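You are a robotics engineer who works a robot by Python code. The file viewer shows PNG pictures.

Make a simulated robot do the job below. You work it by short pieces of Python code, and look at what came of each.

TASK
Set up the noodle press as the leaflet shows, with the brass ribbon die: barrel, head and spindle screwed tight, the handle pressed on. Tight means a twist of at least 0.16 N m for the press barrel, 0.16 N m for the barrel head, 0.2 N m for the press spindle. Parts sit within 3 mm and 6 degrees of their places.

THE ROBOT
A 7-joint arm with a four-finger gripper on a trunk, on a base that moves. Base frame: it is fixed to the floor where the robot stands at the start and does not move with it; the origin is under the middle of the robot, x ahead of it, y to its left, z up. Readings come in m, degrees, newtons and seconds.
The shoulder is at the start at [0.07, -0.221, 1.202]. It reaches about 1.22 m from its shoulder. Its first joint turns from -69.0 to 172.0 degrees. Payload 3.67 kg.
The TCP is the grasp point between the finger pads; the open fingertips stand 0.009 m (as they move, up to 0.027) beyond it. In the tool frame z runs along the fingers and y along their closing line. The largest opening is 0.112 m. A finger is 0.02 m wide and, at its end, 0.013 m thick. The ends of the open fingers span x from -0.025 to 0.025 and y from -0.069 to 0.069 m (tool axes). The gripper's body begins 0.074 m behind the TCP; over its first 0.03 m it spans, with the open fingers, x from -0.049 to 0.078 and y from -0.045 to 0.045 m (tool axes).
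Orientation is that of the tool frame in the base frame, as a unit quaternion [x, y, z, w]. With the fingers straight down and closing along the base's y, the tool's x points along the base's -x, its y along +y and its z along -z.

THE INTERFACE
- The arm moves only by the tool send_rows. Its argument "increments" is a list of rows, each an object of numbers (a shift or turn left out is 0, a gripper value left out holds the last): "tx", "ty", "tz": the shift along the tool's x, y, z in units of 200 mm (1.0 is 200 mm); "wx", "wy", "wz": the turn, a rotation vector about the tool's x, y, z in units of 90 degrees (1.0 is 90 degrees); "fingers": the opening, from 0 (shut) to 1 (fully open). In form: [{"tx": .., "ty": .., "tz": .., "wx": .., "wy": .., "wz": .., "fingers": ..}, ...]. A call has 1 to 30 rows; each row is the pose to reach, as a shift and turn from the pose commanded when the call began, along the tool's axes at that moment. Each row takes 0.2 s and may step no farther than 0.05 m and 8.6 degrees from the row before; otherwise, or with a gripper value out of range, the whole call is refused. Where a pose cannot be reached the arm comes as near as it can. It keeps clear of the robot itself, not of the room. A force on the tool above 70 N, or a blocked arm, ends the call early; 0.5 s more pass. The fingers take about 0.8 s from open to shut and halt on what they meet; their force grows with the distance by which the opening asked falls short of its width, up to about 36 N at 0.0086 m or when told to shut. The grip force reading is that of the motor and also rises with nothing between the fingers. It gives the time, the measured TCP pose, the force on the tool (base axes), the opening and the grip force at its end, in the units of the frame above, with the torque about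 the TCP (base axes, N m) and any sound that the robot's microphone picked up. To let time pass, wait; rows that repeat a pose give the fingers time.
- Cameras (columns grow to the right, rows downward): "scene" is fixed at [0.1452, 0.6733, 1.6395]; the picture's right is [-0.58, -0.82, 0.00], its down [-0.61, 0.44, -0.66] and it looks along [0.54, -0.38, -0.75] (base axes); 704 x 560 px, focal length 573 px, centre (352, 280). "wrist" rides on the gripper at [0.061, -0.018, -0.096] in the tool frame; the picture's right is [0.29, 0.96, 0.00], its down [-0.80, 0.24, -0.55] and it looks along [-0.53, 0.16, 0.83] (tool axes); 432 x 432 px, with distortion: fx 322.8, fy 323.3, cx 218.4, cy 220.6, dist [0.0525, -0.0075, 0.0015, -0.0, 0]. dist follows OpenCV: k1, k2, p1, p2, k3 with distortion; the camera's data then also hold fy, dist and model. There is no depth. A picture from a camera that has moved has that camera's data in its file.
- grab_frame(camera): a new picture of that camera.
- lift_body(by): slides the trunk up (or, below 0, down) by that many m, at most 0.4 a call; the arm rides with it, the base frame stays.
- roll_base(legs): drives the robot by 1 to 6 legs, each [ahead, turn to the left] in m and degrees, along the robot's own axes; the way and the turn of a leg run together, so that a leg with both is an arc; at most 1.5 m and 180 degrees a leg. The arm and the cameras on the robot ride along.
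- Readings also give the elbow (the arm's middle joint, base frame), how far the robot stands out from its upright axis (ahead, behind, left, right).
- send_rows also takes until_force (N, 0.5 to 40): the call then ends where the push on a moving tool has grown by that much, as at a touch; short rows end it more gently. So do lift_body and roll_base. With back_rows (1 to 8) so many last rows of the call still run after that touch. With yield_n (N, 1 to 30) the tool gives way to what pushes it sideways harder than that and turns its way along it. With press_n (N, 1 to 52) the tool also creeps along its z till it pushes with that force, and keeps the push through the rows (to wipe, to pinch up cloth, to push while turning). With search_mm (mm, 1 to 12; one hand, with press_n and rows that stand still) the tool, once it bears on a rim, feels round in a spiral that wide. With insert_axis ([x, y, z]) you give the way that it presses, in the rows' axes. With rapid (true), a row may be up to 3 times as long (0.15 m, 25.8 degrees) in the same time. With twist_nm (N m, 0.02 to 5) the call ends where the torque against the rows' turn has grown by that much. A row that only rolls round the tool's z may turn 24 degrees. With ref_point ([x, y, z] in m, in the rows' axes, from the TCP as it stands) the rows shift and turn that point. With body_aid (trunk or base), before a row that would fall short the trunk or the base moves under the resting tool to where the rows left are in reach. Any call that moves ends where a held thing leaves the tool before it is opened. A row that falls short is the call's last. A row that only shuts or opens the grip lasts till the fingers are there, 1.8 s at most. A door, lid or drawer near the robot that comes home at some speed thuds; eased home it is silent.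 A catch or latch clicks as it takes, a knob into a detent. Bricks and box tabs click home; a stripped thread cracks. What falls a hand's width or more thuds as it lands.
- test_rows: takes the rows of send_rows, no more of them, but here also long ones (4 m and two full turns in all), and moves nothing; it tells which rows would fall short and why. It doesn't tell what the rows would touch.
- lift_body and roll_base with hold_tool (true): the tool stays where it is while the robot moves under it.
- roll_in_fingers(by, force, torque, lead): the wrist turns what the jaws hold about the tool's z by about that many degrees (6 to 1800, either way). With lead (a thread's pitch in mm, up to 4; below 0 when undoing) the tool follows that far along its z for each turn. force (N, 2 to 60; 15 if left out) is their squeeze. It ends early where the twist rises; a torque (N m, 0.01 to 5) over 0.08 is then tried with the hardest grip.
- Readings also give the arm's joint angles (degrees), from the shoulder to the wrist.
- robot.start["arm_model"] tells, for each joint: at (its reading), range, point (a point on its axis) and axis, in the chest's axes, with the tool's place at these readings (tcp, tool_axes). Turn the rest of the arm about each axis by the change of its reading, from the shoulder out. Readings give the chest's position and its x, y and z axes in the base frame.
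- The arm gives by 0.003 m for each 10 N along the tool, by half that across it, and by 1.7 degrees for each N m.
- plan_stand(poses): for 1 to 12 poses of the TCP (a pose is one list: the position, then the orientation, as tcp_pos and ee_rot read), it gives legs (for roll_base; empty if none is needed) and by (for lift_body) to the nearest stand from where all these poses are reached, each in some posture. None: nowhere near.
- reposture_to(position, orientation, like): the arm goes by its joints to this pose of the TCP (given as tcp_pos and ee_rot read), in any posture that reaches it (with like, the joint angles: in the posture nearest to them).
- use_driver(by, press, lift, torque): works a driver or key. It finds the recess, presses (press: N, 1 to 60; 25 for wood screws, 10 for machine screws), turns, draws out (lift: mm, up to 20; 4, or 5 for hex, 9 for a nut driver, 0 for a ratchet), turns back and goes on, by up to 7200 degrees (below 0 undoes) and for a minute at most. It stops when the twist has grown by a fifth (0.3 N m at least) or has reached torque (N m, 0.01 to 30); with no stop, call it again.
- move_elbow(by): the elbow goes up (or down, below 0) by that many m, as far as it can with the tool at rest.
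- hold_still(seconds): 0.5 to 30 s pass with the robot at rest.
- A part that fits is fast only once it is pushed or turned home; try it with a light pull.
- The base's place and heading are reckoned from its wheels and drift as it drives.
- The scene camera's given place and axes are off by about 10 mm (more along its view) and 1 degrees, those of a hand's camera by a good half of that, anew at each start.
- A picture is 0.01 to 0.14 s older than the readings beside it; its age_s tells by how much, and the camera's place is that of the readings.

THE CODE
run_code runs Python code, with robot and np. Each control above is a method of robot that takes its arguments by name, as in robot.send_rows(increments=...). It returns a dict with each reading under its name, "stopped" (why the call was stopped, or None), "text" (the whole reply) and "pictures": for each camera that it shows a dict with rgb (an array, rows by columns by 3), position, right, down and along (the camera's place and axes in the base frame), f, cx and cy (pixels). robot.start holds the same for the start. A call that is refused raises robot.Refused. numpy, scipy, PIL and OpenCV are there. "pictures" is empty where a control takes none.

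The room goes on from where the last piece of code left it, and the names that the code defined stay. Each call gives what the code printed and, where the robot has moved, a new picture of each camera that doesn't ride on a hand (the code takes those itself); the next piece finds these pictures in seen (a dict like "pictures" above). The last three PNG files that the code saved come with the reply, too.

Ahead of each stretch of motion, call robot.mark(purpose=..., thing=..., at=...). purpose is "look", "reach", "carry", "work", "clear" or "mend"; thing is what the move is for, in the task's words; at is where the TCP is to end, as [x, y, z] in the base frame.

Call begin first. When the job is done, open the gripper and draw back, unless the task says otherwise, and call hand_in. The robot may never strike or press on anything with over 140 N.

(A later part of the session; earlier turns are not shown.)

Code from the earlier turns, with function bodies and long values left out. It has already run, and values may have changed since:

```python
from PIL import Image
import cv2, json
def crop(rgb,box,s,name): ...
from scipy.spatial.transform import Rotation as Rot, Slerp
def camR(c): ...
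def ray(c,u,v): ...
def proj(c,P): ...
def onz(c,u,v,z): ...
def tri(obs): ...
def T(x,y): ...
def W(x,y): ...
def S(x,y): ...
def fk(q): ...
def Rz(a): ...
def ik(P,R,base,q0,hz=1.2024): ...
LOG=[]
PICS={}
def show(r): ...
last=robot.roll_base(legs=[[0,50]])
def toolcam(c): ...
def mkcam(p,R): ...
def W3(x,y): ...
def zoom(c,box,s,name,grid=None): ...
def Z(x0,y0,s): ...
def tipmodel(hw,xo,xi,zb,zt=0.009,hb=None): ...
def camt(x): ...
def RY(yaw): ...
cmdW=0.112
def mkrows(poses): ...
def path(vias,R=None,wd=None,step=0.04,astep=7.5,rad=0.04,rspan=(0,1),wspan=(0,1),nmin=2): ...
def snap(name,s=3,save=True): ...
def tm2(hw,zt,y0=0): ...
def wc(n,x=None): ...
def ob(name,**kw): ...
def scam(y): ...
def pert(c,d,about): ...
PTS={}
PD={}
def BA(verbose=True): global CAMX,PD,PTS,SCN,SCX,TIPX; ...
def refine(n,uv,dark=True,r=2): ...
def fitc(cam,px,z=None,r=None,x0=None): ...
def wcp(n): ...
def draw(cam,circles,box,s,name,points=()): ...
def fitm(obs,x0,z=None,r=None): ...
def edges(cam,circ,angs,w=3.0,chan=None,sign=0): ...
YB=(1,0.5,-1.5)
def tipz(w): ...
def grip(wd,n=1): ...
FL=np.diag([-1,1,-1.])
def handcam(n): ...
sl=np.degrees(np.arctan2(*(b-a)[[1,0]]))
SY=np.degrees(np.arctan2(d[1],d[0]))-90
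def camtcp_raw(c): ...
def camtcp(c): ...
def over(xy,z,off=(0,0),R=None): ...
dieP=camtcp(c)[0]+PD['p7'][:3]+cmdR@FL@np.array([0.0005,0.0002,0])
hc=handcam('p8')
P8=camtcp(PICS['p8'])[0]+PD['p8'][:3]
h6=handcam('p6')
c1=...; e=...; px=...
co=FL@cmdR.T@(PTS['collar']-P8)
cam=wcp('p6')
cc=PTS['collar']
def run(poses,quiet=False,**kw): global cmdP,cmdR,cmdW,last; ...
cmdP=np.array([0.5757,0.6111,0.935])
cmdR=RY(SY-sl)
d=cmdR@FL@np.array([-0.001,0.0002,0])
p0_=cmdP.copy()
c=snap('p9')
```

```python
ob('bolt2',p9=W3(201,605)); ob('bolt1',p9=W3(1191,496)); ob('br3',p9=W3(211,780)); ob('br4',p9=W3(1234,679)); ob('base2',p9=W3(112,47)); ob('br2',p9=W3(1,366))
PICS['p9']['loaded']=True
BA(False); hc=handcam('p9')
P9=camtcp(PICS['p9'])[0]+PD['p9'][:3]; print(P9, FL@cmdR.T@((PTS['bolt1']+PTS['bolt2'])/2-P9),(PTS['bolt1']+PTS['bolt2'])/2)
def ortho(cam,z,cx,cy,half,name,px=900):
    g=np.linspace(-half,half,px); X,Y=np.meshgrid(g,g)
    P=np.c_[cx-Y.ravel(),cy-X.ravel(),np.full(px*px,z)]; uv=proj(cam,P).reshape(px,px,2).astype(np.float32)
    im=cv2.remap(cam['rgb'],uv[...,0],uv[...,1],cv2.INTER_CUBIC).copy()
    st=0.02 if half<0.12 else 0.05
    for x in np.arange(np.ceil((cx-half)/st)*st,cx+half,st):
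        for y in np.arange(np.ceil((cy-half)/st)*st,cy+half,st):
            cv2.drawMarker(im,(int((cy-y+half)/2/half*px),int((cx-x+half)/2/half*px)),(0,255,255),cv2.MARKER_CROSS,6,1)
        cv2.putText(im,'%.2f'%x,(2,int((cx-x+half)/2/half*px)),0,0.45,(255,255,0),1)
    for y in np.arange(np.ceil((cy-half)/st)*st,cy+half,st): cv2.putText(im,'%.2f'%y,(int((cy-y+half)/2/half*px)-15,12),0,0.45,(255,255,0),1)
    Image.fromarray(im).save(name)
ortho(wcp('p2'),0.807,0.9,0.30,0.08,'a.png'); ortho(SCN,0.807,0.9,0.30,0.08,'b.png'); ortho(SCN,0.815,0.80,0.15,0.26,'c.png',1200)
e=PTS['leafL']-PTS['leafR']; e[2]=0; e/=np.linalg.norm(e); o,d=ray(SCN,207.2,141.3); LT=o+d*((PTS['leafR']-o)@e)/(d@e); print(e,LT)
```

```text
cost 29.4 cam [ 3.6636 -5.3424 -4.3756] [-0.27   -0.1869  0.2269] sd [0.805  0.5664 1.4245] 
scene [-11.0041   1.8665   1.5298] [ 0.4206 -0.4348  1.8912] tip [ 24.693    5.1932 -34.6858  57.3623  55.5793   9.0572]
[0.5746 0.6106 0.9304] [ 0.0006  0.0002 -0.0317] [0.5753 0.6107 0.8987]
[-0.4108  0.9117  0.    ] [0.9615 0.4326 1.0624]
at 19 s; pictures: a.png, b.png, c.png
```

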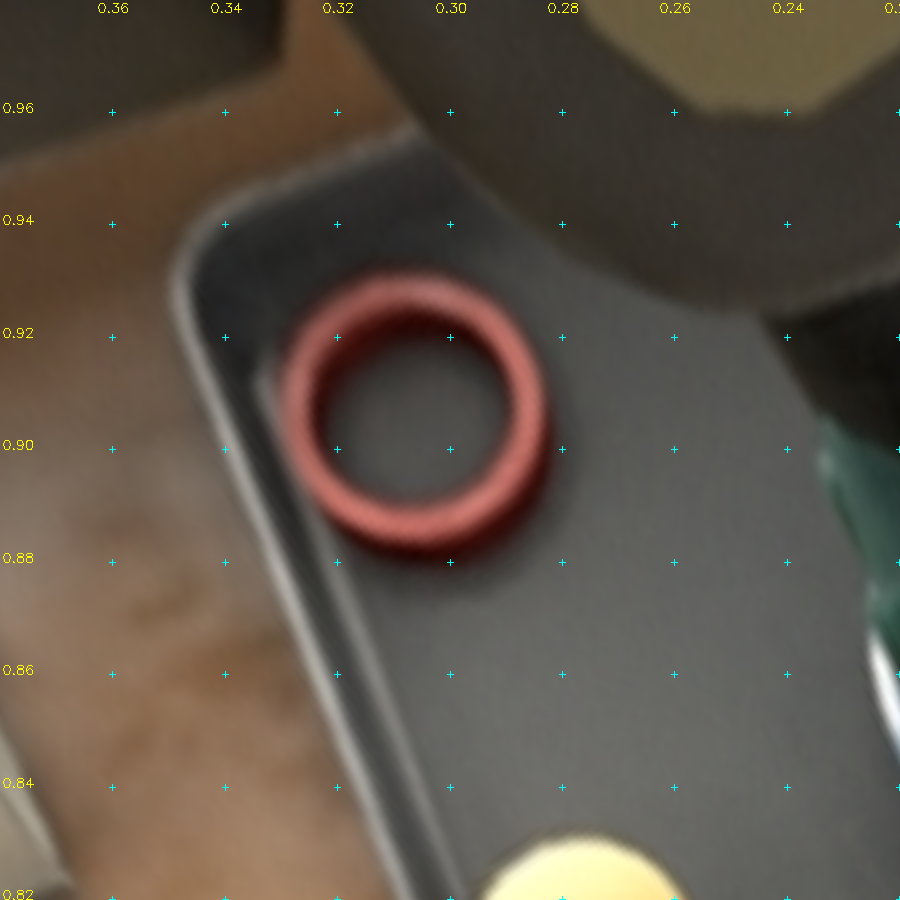

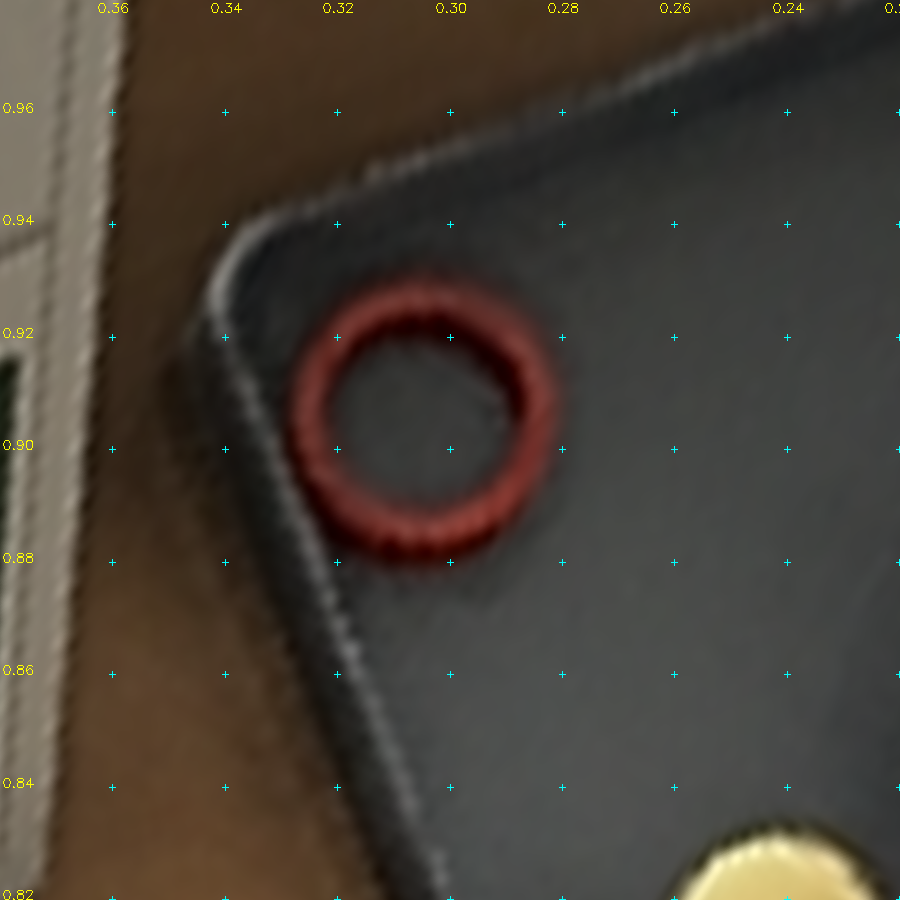

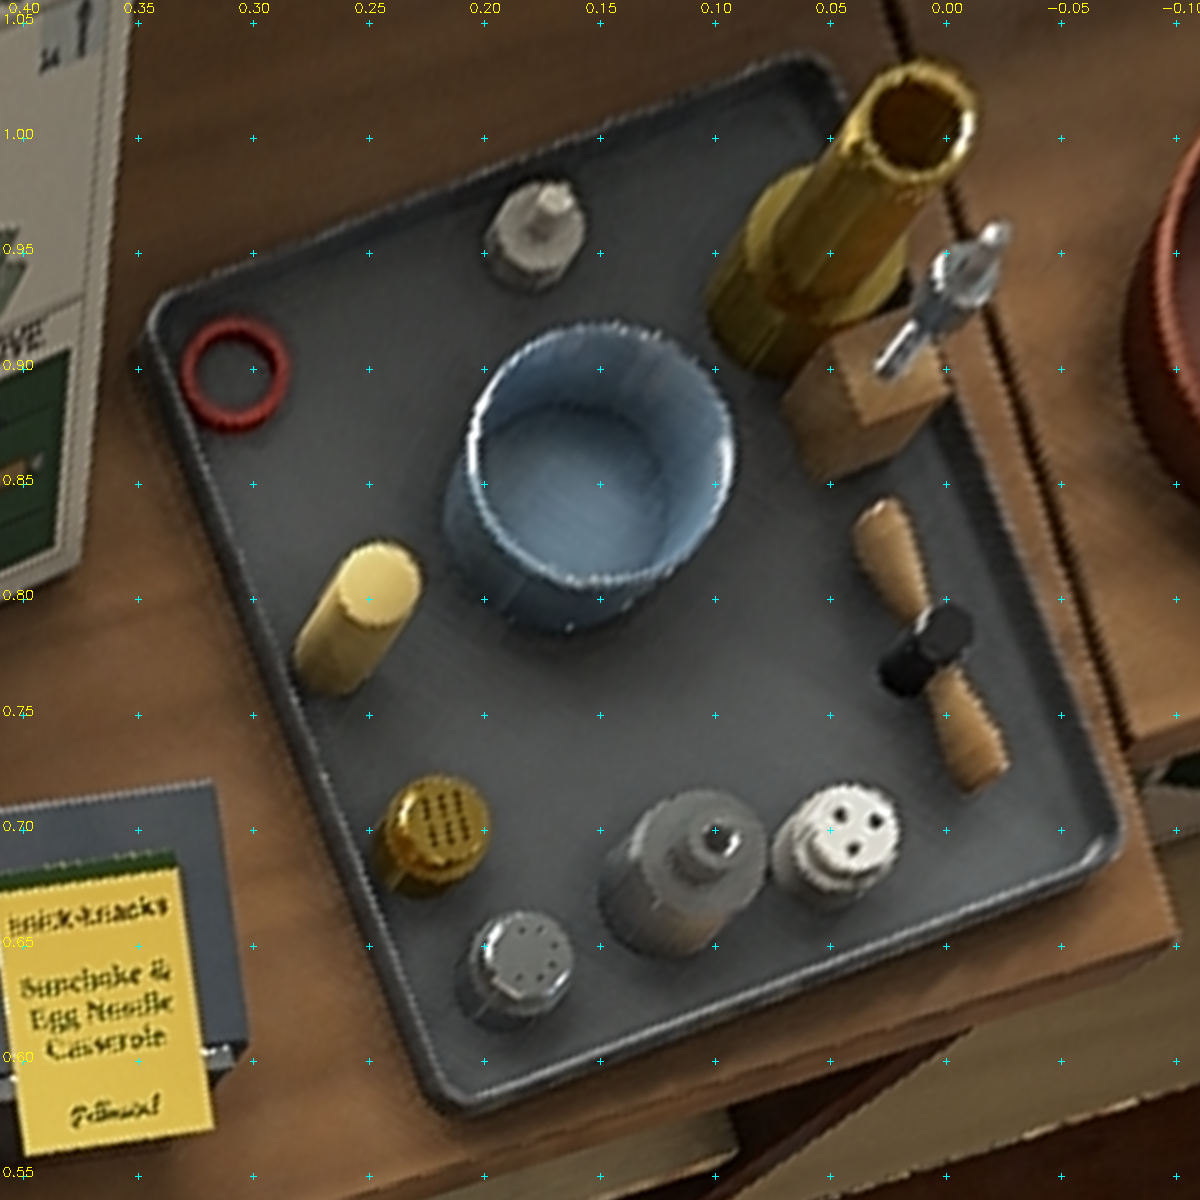

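```python
AX=np.array([0.5753,0.6107])
robot.mark(purpose='clear',thing='brass ribbon die',at=[0.575,0.611,0.96])
run(grip(0.058),quiet=True)
c=snap('p10',save=False)
robot.mark(purpose='reach',thing='red ring',at=[0.896,0.285,0.832])
RING=np.array([0.9056,0.3054])
t=over(RING,0.895,(0.022,0),RY(65))
run(path([cmdP+[0,0,0.055],[0.76,0.36,0.975],t+[-0.01,0.002,0.04],t],RY(65),rad=0.06,rspan=(0.12,0.92)))
c=snap('p11')
Image.fromarray(cv2.resize(PICS['p10']['rgb'],None,fx=2,fy=2)).save('a.png')
```

```text
p10 camtcp [0.5747 0.6107 0.9298] read [0.5741 0.6105 0.9293] cmd [0.5748 0.6115 0.9297]
{'t': 23.1, 'stopped': None, 'tcp_pos': [0.8982, 0.2839, 0.8941], 'ee_rot': [-0.537, 0.843, 0.003, 0.0], 'contact_force': [0.2, -0.9, 0.2], 'torque': [0.0, 0.02, -0.01], 'grip_width': 0.0576, 'grip_force': 0.1, 'joint angles': [128.9, 32.7, 1.4, 86.6, -31.7, -42.5, -14.7]}
["joints allow a turn about the tool's z of: [250.0, -180.0]"]
cmd [0.8963 0.2855 0.895 ]
p11 camtcp [0.898  0.2845 0.8952] read [0.8982 0.2839 0.8941] cmd [0.8963 0.2855 0.895 ]
at 23 s; pictures: scene, p11.png, a.png
```

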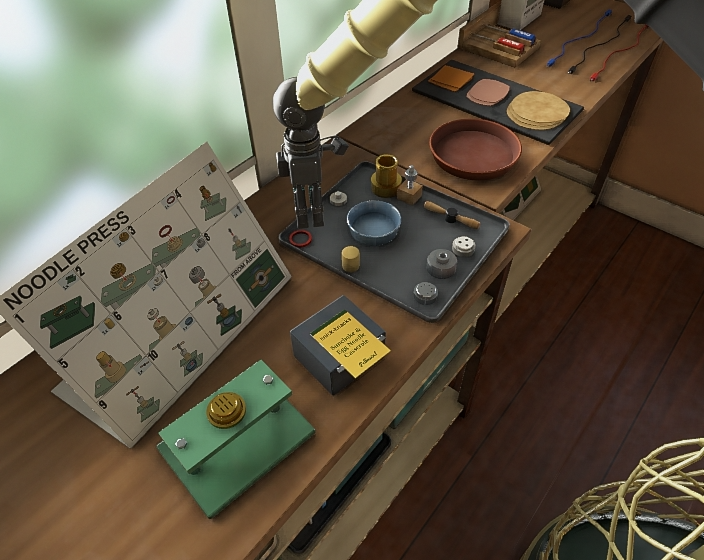

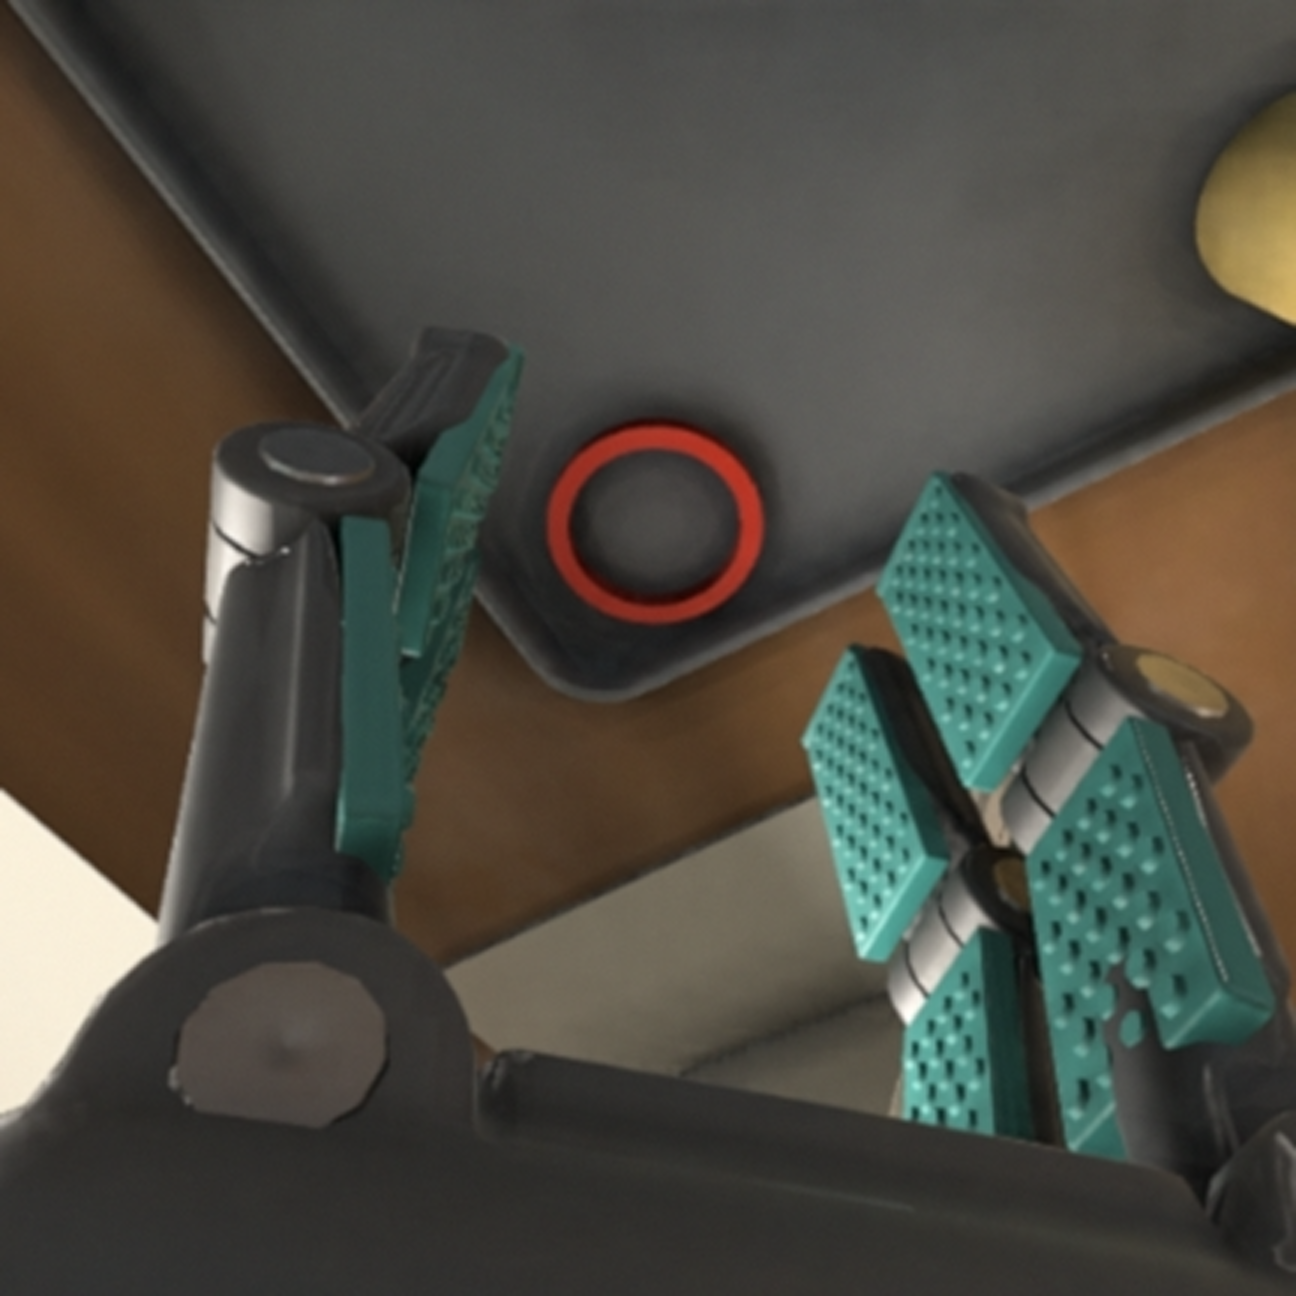

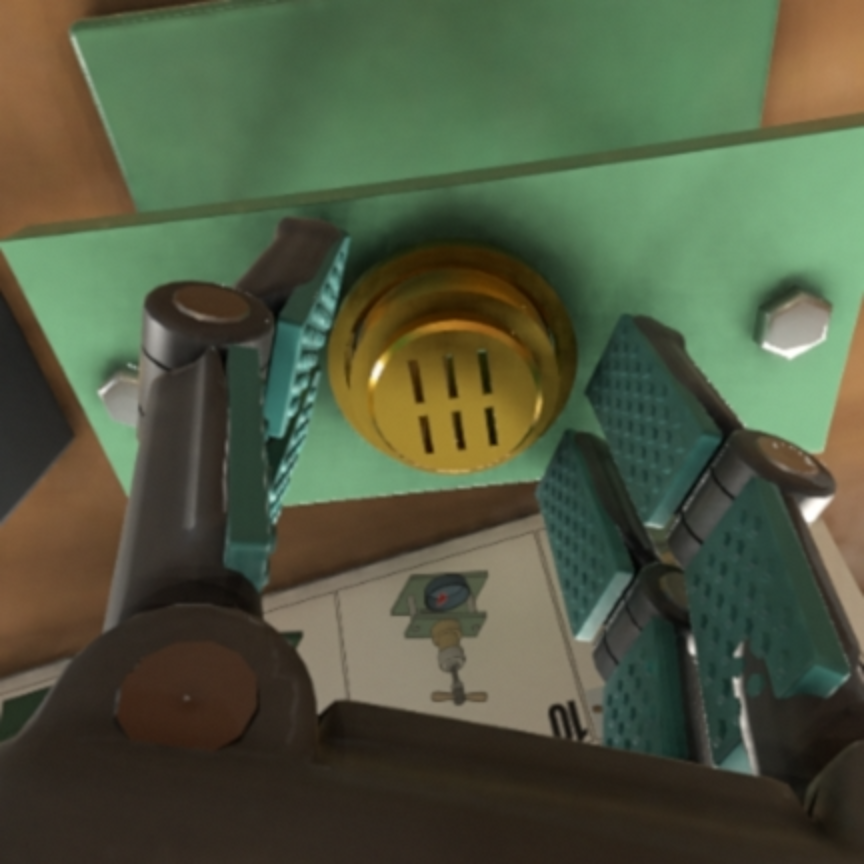

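```python
cam=wcp('p11'); RD=(1,-0.5,-0.5)
c1=np.array([*RING,0.808,0.0232])
for it in range(3):
    px=edges(cam,c1,np.arange(0,360,10),w=3,chan=RD,sign=-1); c1,e=fitc(cam,px,z=0.808)
print(c1,e.std())
c2=np.array([*c1[:3],0.0187])
for it in range(3):
    px2=edges(cam,c2,np.arange(0,360,10),w=3,chan=RD,sign=1); c2,e=fitc(cam,px2,z=0.808)
print(c2,e.std())
cam2=wcp('p2'); c3=np.array([*RING,0.808,0.0232])
for it in range(3):
    px3=edges(cam2,c3,np.arange(0,360,10),w=2,chan=RD,sign=-1); c3,e=fitc(cam2,px3,z=0.808)
print(c3,e.std())
ob('ring',p11=tuple(proj(cam,c1[:3])[0]),p2=tuple(proj(cam2,c3[:3])[0]))
BA(False); print(PTS['ring'],PD['p11']*1000)
for n,z in (('p11',0.813),): ortho(wcp(n),z,0.9,0.30,0.07,'a.png')
ortho(wcp('p2'),0.813,0.9,0.30,0.07,'b.png')
im=cv2.resize(PICS['p11']['rgb'][110:250,140:320],None,fx=7,fy=7,interpolation=cv2.INTER_CUBIC); Image.fromarray(np.clip(im.astype(float)*2.2-30,0,255).astype(np.uint8)).save('c.png')
```

```text
[0.9047 0.3082 0.808  0.0231] 0.08357880512825407
[0.9047 0.3081 0.808  0.0185] 0.09848701111326656
[0.9062 0.3061 0.808  0.0236] 0.3767625246756901
cost 30.5 cam [ 4.0694 -5.6601 -4.9025] [-0.3241 -0.2233  0.169 ] sd [0.7226 0.5054 1.3136] 
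scene [-12.4366   0.4364   2.8575] [ 0.4964 -0.4702  1.9634] tip [ 24.8336   5.2246 -34.8838  57.7265  55.8873   9.063 ]
[0.9045 0.3066 0.8099] [-0.0334 -0.3759 -0.1754 -0.3738  0.044  -0.0167]
at 23 s; pictures: a.png, b.png, c.png
```

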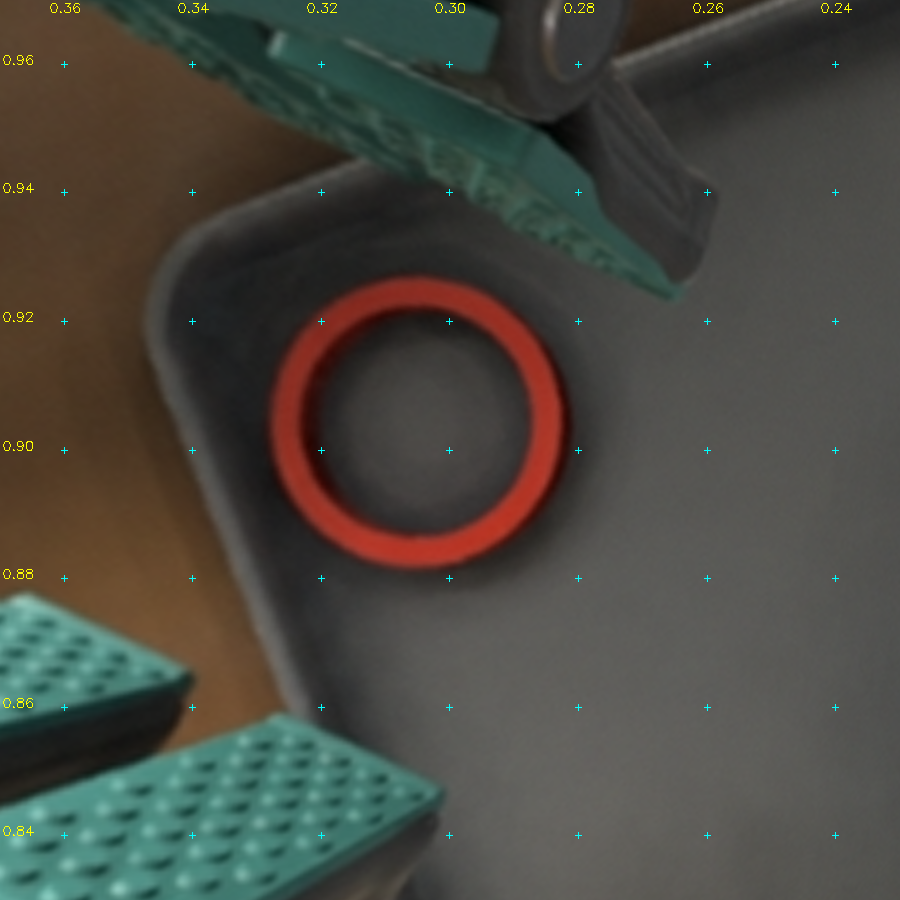

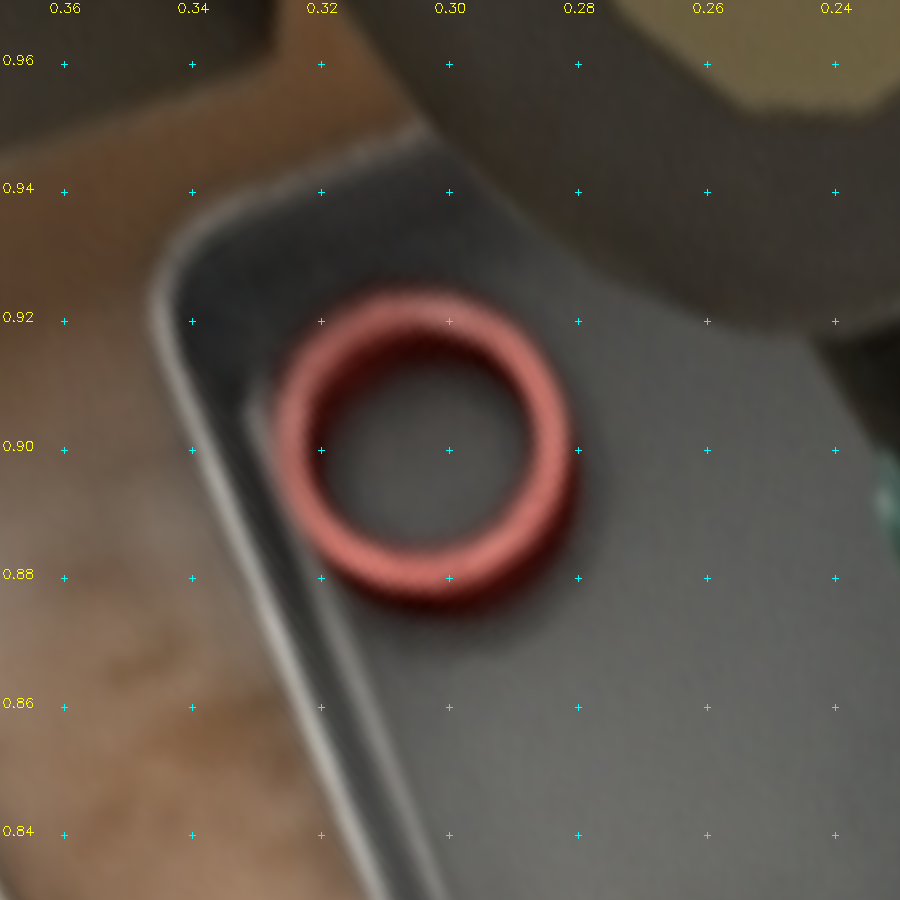

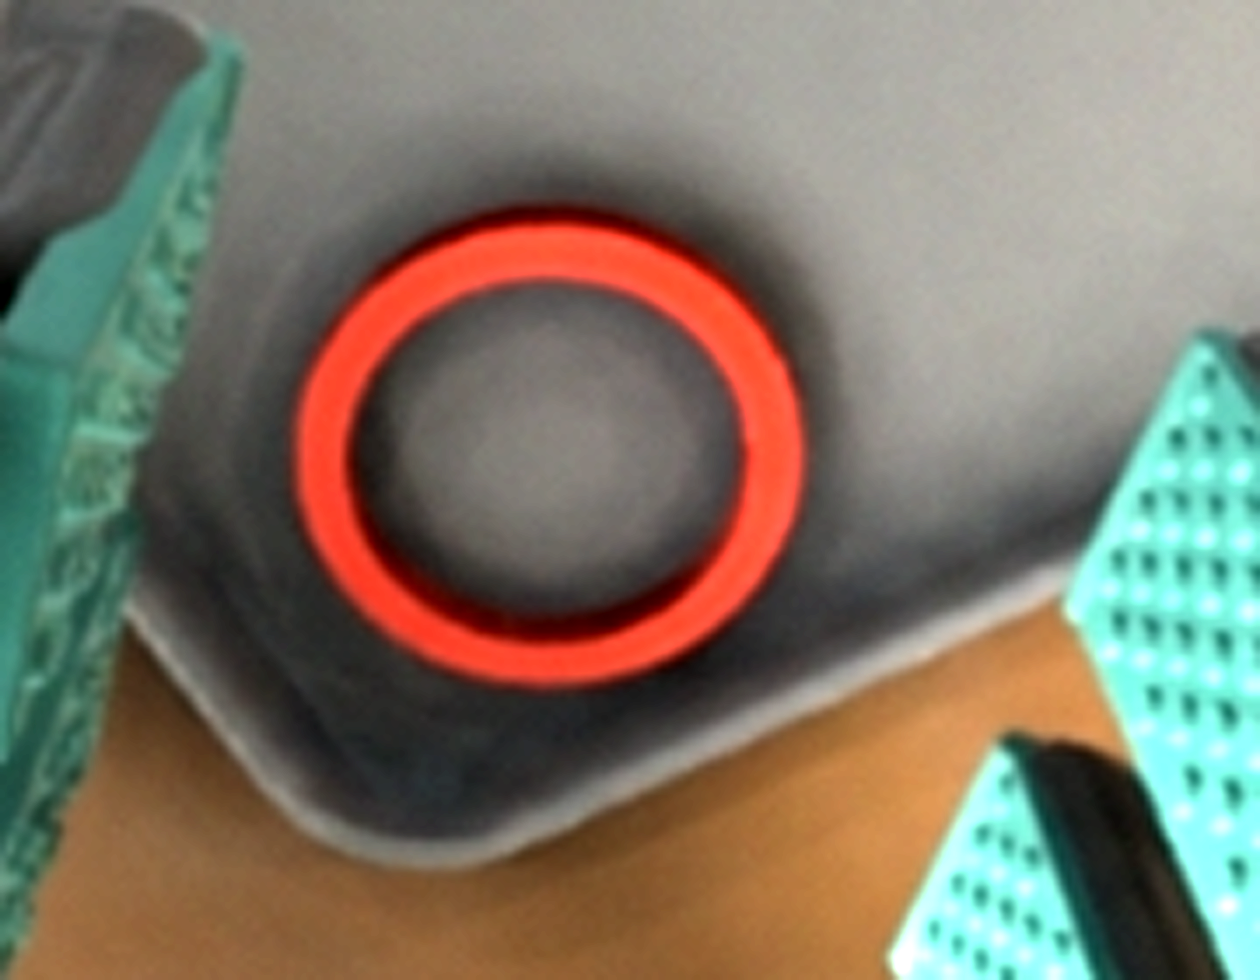

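```python
def pose(n): return camtcp(PICS[n])[0]+PD.get(n,np.zeros(6))[:3]
print(pose('p11')-cmdP)
cmdP=cmdP+0.6*(pose('p11')-cmdP)*[1,1,0]
RING=PTS['ring'][:2].copy()
t=over(RING,0.846,(0.021,0),RY(73.5))
run(path([t],RY(73.5),0.0515,step=0.025))
c=snap('p12')
hc=handcam('p12'); c1=np.array([0.021,0,0.809-0.846,0.0229])
for it in range(3):
    px=edges(hc,c1,np.r_[np.arange(-50,50,10),np.arange(110,260,10)],w=4,chan=RD,sign=-1); c1,e=fitc(hc,px,z=c1[2])
print(c1,e)
c2=np.array([*c1[:3],0.0183])
for it in range(3):
    px2=edges(hc,c2,np.arange(0,360,10),w=3,chan=RD,sign=1); c2,e=fitc(hc,px2,z=c1[2])
print(c2,e)
```

```text
[ 0.0017 -0.0013 -0.    ]
{'t': 24.7, 'stopped': None, 'tcp_pos': [0.8983, 0.2867, 0.847], 'ee_rot': [-0.598, 0.802, 0.001, -0.003], 'contact_force': [0.3, -1.1, 0.5], 'torque': [0.0, -0.02, 0.03], 'grip_width': 0.0515, 'grip_force': 0.0, 'joint angles': [124.1, 33.7, 3.7, 85.1, -34.1, -40.4, -21.5]}
["joints allow a turn about the tool's z of: [260.0, -170.0]"]
cmd [0.8985 0.2864 0.846 ]
p12 camtcp [0.8987 0.2869 0.8462] read [0.8983 0.2867 0.847 ] cmd [0.8985 0.2864 0.846 ]
[ 0.0215 -0.0006 -0.037   0.0229] [ 0.    0.   -0.06  0.07 -0.06  0.14 -0.06 -0.06  0.01  0.01 -0.14 -0.04  0.06  0.2   0.01  0.01  0.06  0.01 -0.05 -0.1  -0.05 -0.05  0.   -0.15
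  0.25]
[ 0.0214 -0.0008 -0.037   0.0184] [ 0.06 -0.08 -0.08 -0.01 -0.01 -0.07  0.11 -0.07  0.1   0.1  -0.32 -0.31  0.05  0.15  0.05  0.05  0.05  0.1   0.05  0.    0.    0.05  0.05 -0.
 -0.   -0.1  -0.1  -0.05 -0.21 -0.16  0.1   0.1   0.05  0.17 -0.01  0.19]
at 25 s; pictures: scene, p12.png
```

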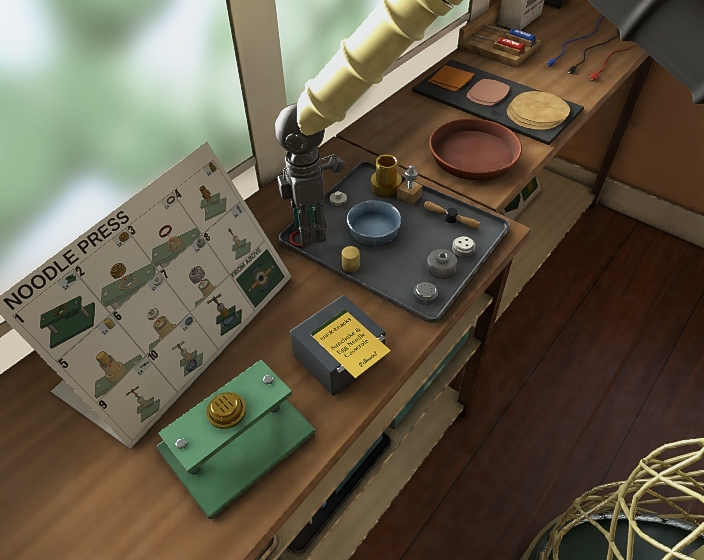

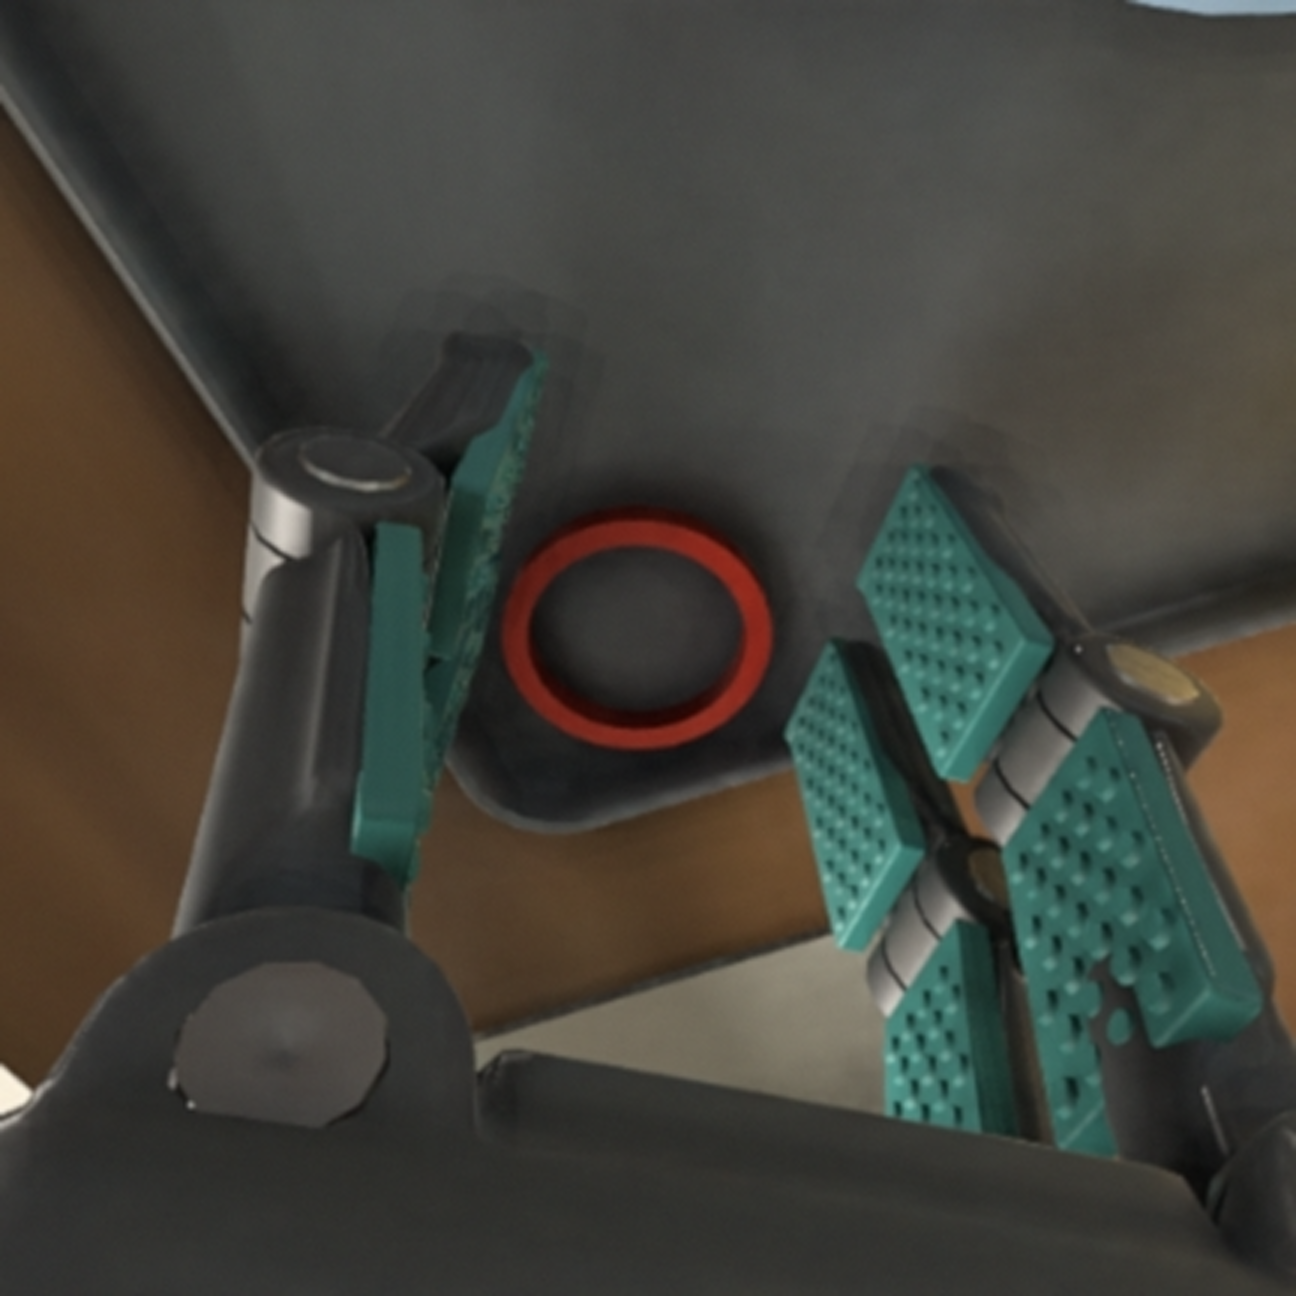

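```python
d=cmdR@FL@np.array([0.0008,-0.0005,0]); p0_=cmdP.copy()
r=run([(p0_+d+[0,0,-dz],cmdR,None) for dz in (0.004,0.008,0.0115,0.0148)],until_force=4)
if cmdP[2]<0.8335:
    run(grip(0.040))
c=snap('p13')
```

```text
{'t': 26.0, 'stopped': None, 'tcp_pos': [0.8976, 0.2877, 0.8328], 'ee_rot': [-0.597, 0.802, 0.002, -0.003], 'contact_force': [-0.4, 0.6, 1.2], 'torque': [-0.01, 0.0, 0.02], 'grip_width': 0.0515, 'grip_force': 0.1, 'joint angles': [122.6, 34.0, 4.6, 84.5, -35.0, -39.9, -20.8]}
["joints allow a turn about the tool's z of: [260.0, -170.0]"]
cmd [0.8992 0.287  0.8312]
{'t': 26.6, 'stopped': None, 'tcp_pos': [0.8975, 0.2881, 0.8332], 'ee_rot': [-0.597, 0.802, 0.002, -0.003], 'contact_force': [-0.3, -1.1, -0.4], 'torque': [0.01, 0.02, -0.02], 'grip_width': 0.0456, 'grip_force': 17.8, 'joint angles': [122.6, 34.1, 4.6, 84.5, -34.9, -39.9, -20.9]}
['mean force: [-0.16, 0.11, 0.64]', "joints allow a turn about the tool's z of: [260.0, -170.0]"]
cmd [0.8992 0.287  0.8312]
p13 camtcp [0.8983 0.2884 0.832 ] read [0.8975 0.2881 0.8332] cmd [0.8992 0.287  0.8312]
at 27 s; pictures: scene, p13.png
```

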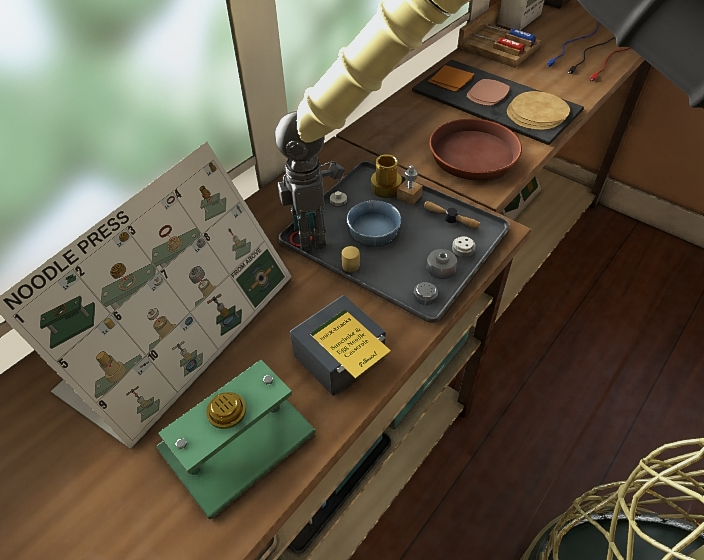

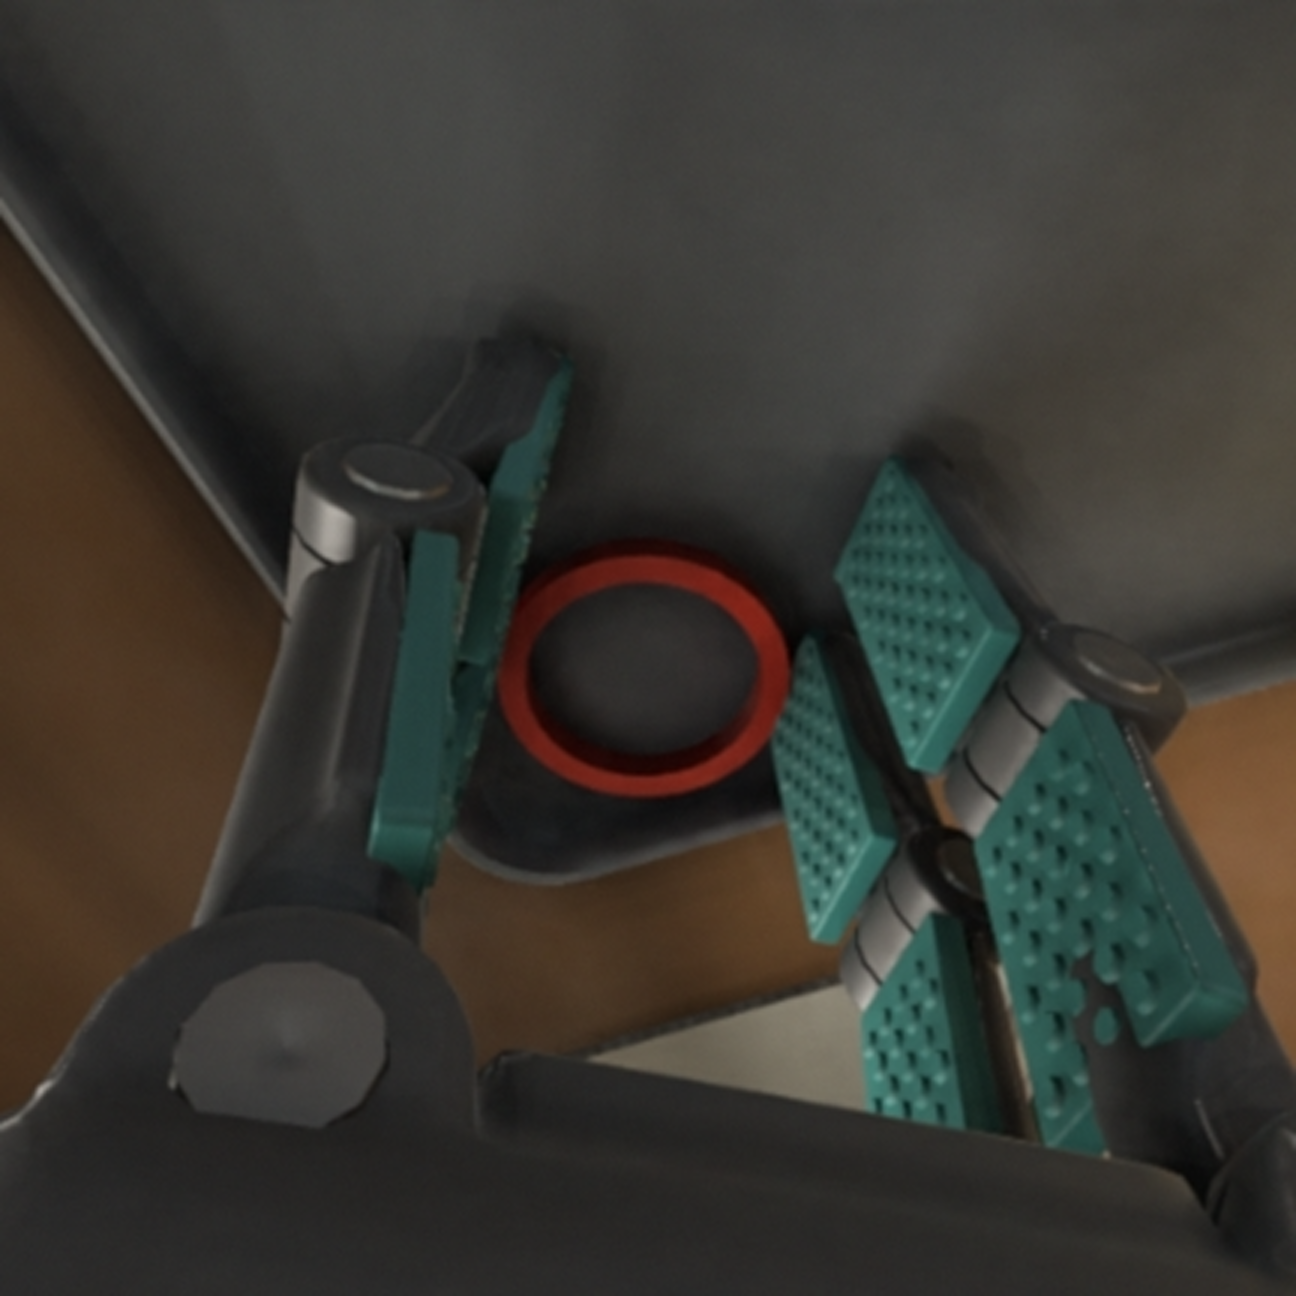

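```python
def ringfit(n,c0,ro=0.0229,ri=0.0184):
    hc=handcam(n); c1=np.array([*c0,ro]); c2=np.array([*c0,ri])
    for it in range(3):
        px=edges(hc,c1,np.r_[np.arange(-60,50,10),np.arange(110,250,10)],w=3,chan=RD,sign=-1); c1,e=fitc(hc,px,r=ro,x0=c1)
        px2=edges(hc,c2,np.arange(0,360,10),w=3,chan=RD,sign=1); c2,e2=fitc(hc,px2,r=ri,x0=c2)
    print(c1,e.std(),c2,e2.std()); return (c1+c2)[:3]/2
rg=ringfit('p13',[0.021,0,-0.023])
robot.mark(purpose='carry',thing='red ring',at=list(over(AX,0.938,rg[:2])))
t=over(AX,0.953,rg[:2])
run(path([cmdP+[0,0,0.09],[0.75,0.37,0.985],t+[0,0,0.035],t],rad=0.06))
c=snap('p14')
```

```text
[ 0.0199  0.0002 -0.0226  0.0229] 0.06204277198478124 [ 0.0197  0.     -0.0224  0.0184] 0.1651171507427007
{'t': 30.2, 'stopped': None, 'tcp_pos': [0.5676, 0.5922, 0.953], 'ee_rot': [-0.597, 0.802, 0.001, 0.001], 'contact_force': [-0.5, 0.8, -0.7], 'torque': [-0.01, 0.01, -0.03], 'grip_width': 0.0456, 'grip_force': 18.1, 'joint angles': [128.9, 1.6, 18.2, 89.6, -22.2, -43.1, 5.3]}
["joints allow a turn about the tool's z of: [120.0, -200.0]"]
cmd [0.5698 0.5917 0.953 ]
p14 camtcp [0.5683 0.5928 0.9533] read [0.5676 0.5922 0.953 ] cmd [0.5698 0.5917 0.953 ]
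at 30 s; pictures: scene, p14.png
```

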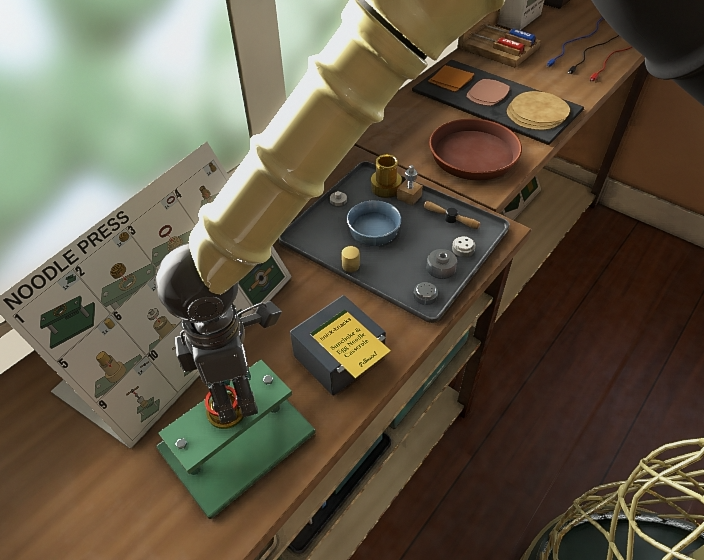

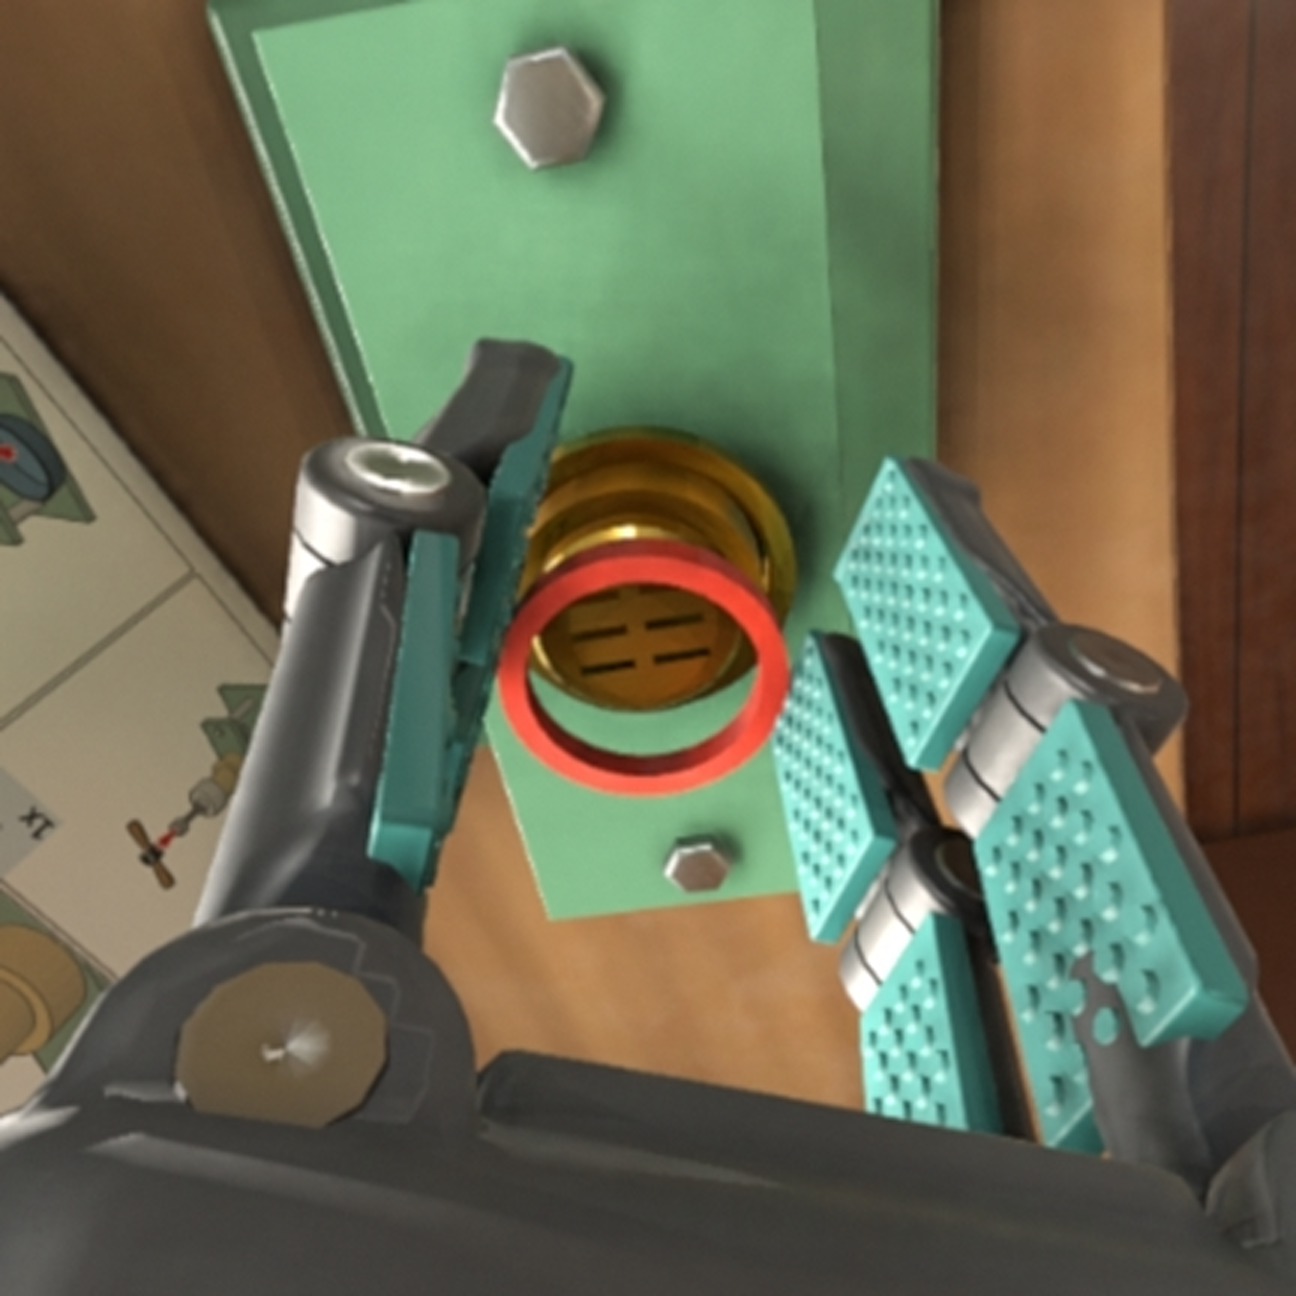

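```python
ob('bolt2',p14=W3(547,107)); ob('bolt1',p14=W3(696,872)); ob('br3',p14=W3(253,34)); ob('br4',p14=W3(551,920))
ob('dieS',p14=W3(636,627),p10=W(453,402)); ob('bolt1',p10=W(793,330)); ob('br2',p10=W(1,243)); ob('br4',p10=W(824,452)); ob('base2',p10=W(75,31))
BA(False); print(PTS['dieS'],(PTS['bolt1']+PTS['bolt2'])/2,PD['p14']*1000)
def inhand(n,P):
    Rt=Rot.from_rotvec(PD.get(n,np.zeros(6))[3:]).as_matrix()@camtcp(PICS[n])[1]
    return FL@Rt.T@(np.array(P)-pose(n))
rg=ringfit('p14',rg); dh=inhand('p14',PTS['dieS']); print(rg,dh,pose('p14'),cmdP)
hc=handcam('p14')
draw(hc,[(*dh,0.0172),(dh[0],dh[1],dh[2]-0.005,0.0225),(dh[0],dh[1],dh[2]-0.015,0.0285),(*rg,0.0184)],np.array([150,130,280,280]),8,'a.png')
```

```text
cost 35.2 cam [ 4.1522 -5.5806 -5.0555] [-0.2784 -0.2238  0.1677] sd [0.5789 0.4161 1.0634] 
scene [-12.6923   0.5631   3.0259] [ 0.4844 -0.471   1.9687] tip [ 24.8619   5.2307 -34.8869  57.8587  55.9481   9.0647]
[0.5751 0.6106 0.9145] [0.5749 0.6106 0.8991] [ 0.029  -0.095  -0.0917  0.2147 -0.3737  0.5177]
[ 0.02    0.0002 -0.0228  0.0229] 0.07442150226916949 [ 0.0198  0.     -0.0226  0.0184] 0.18257871241164814
[ 0.0199  0.0001 -0.0227] [ 0.019  -0.0014 -0.0387] [0.5683 0.5927 0.9532] [0.5698 0.5917 0.953 ]
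at 30 s; pictures: a.png
```

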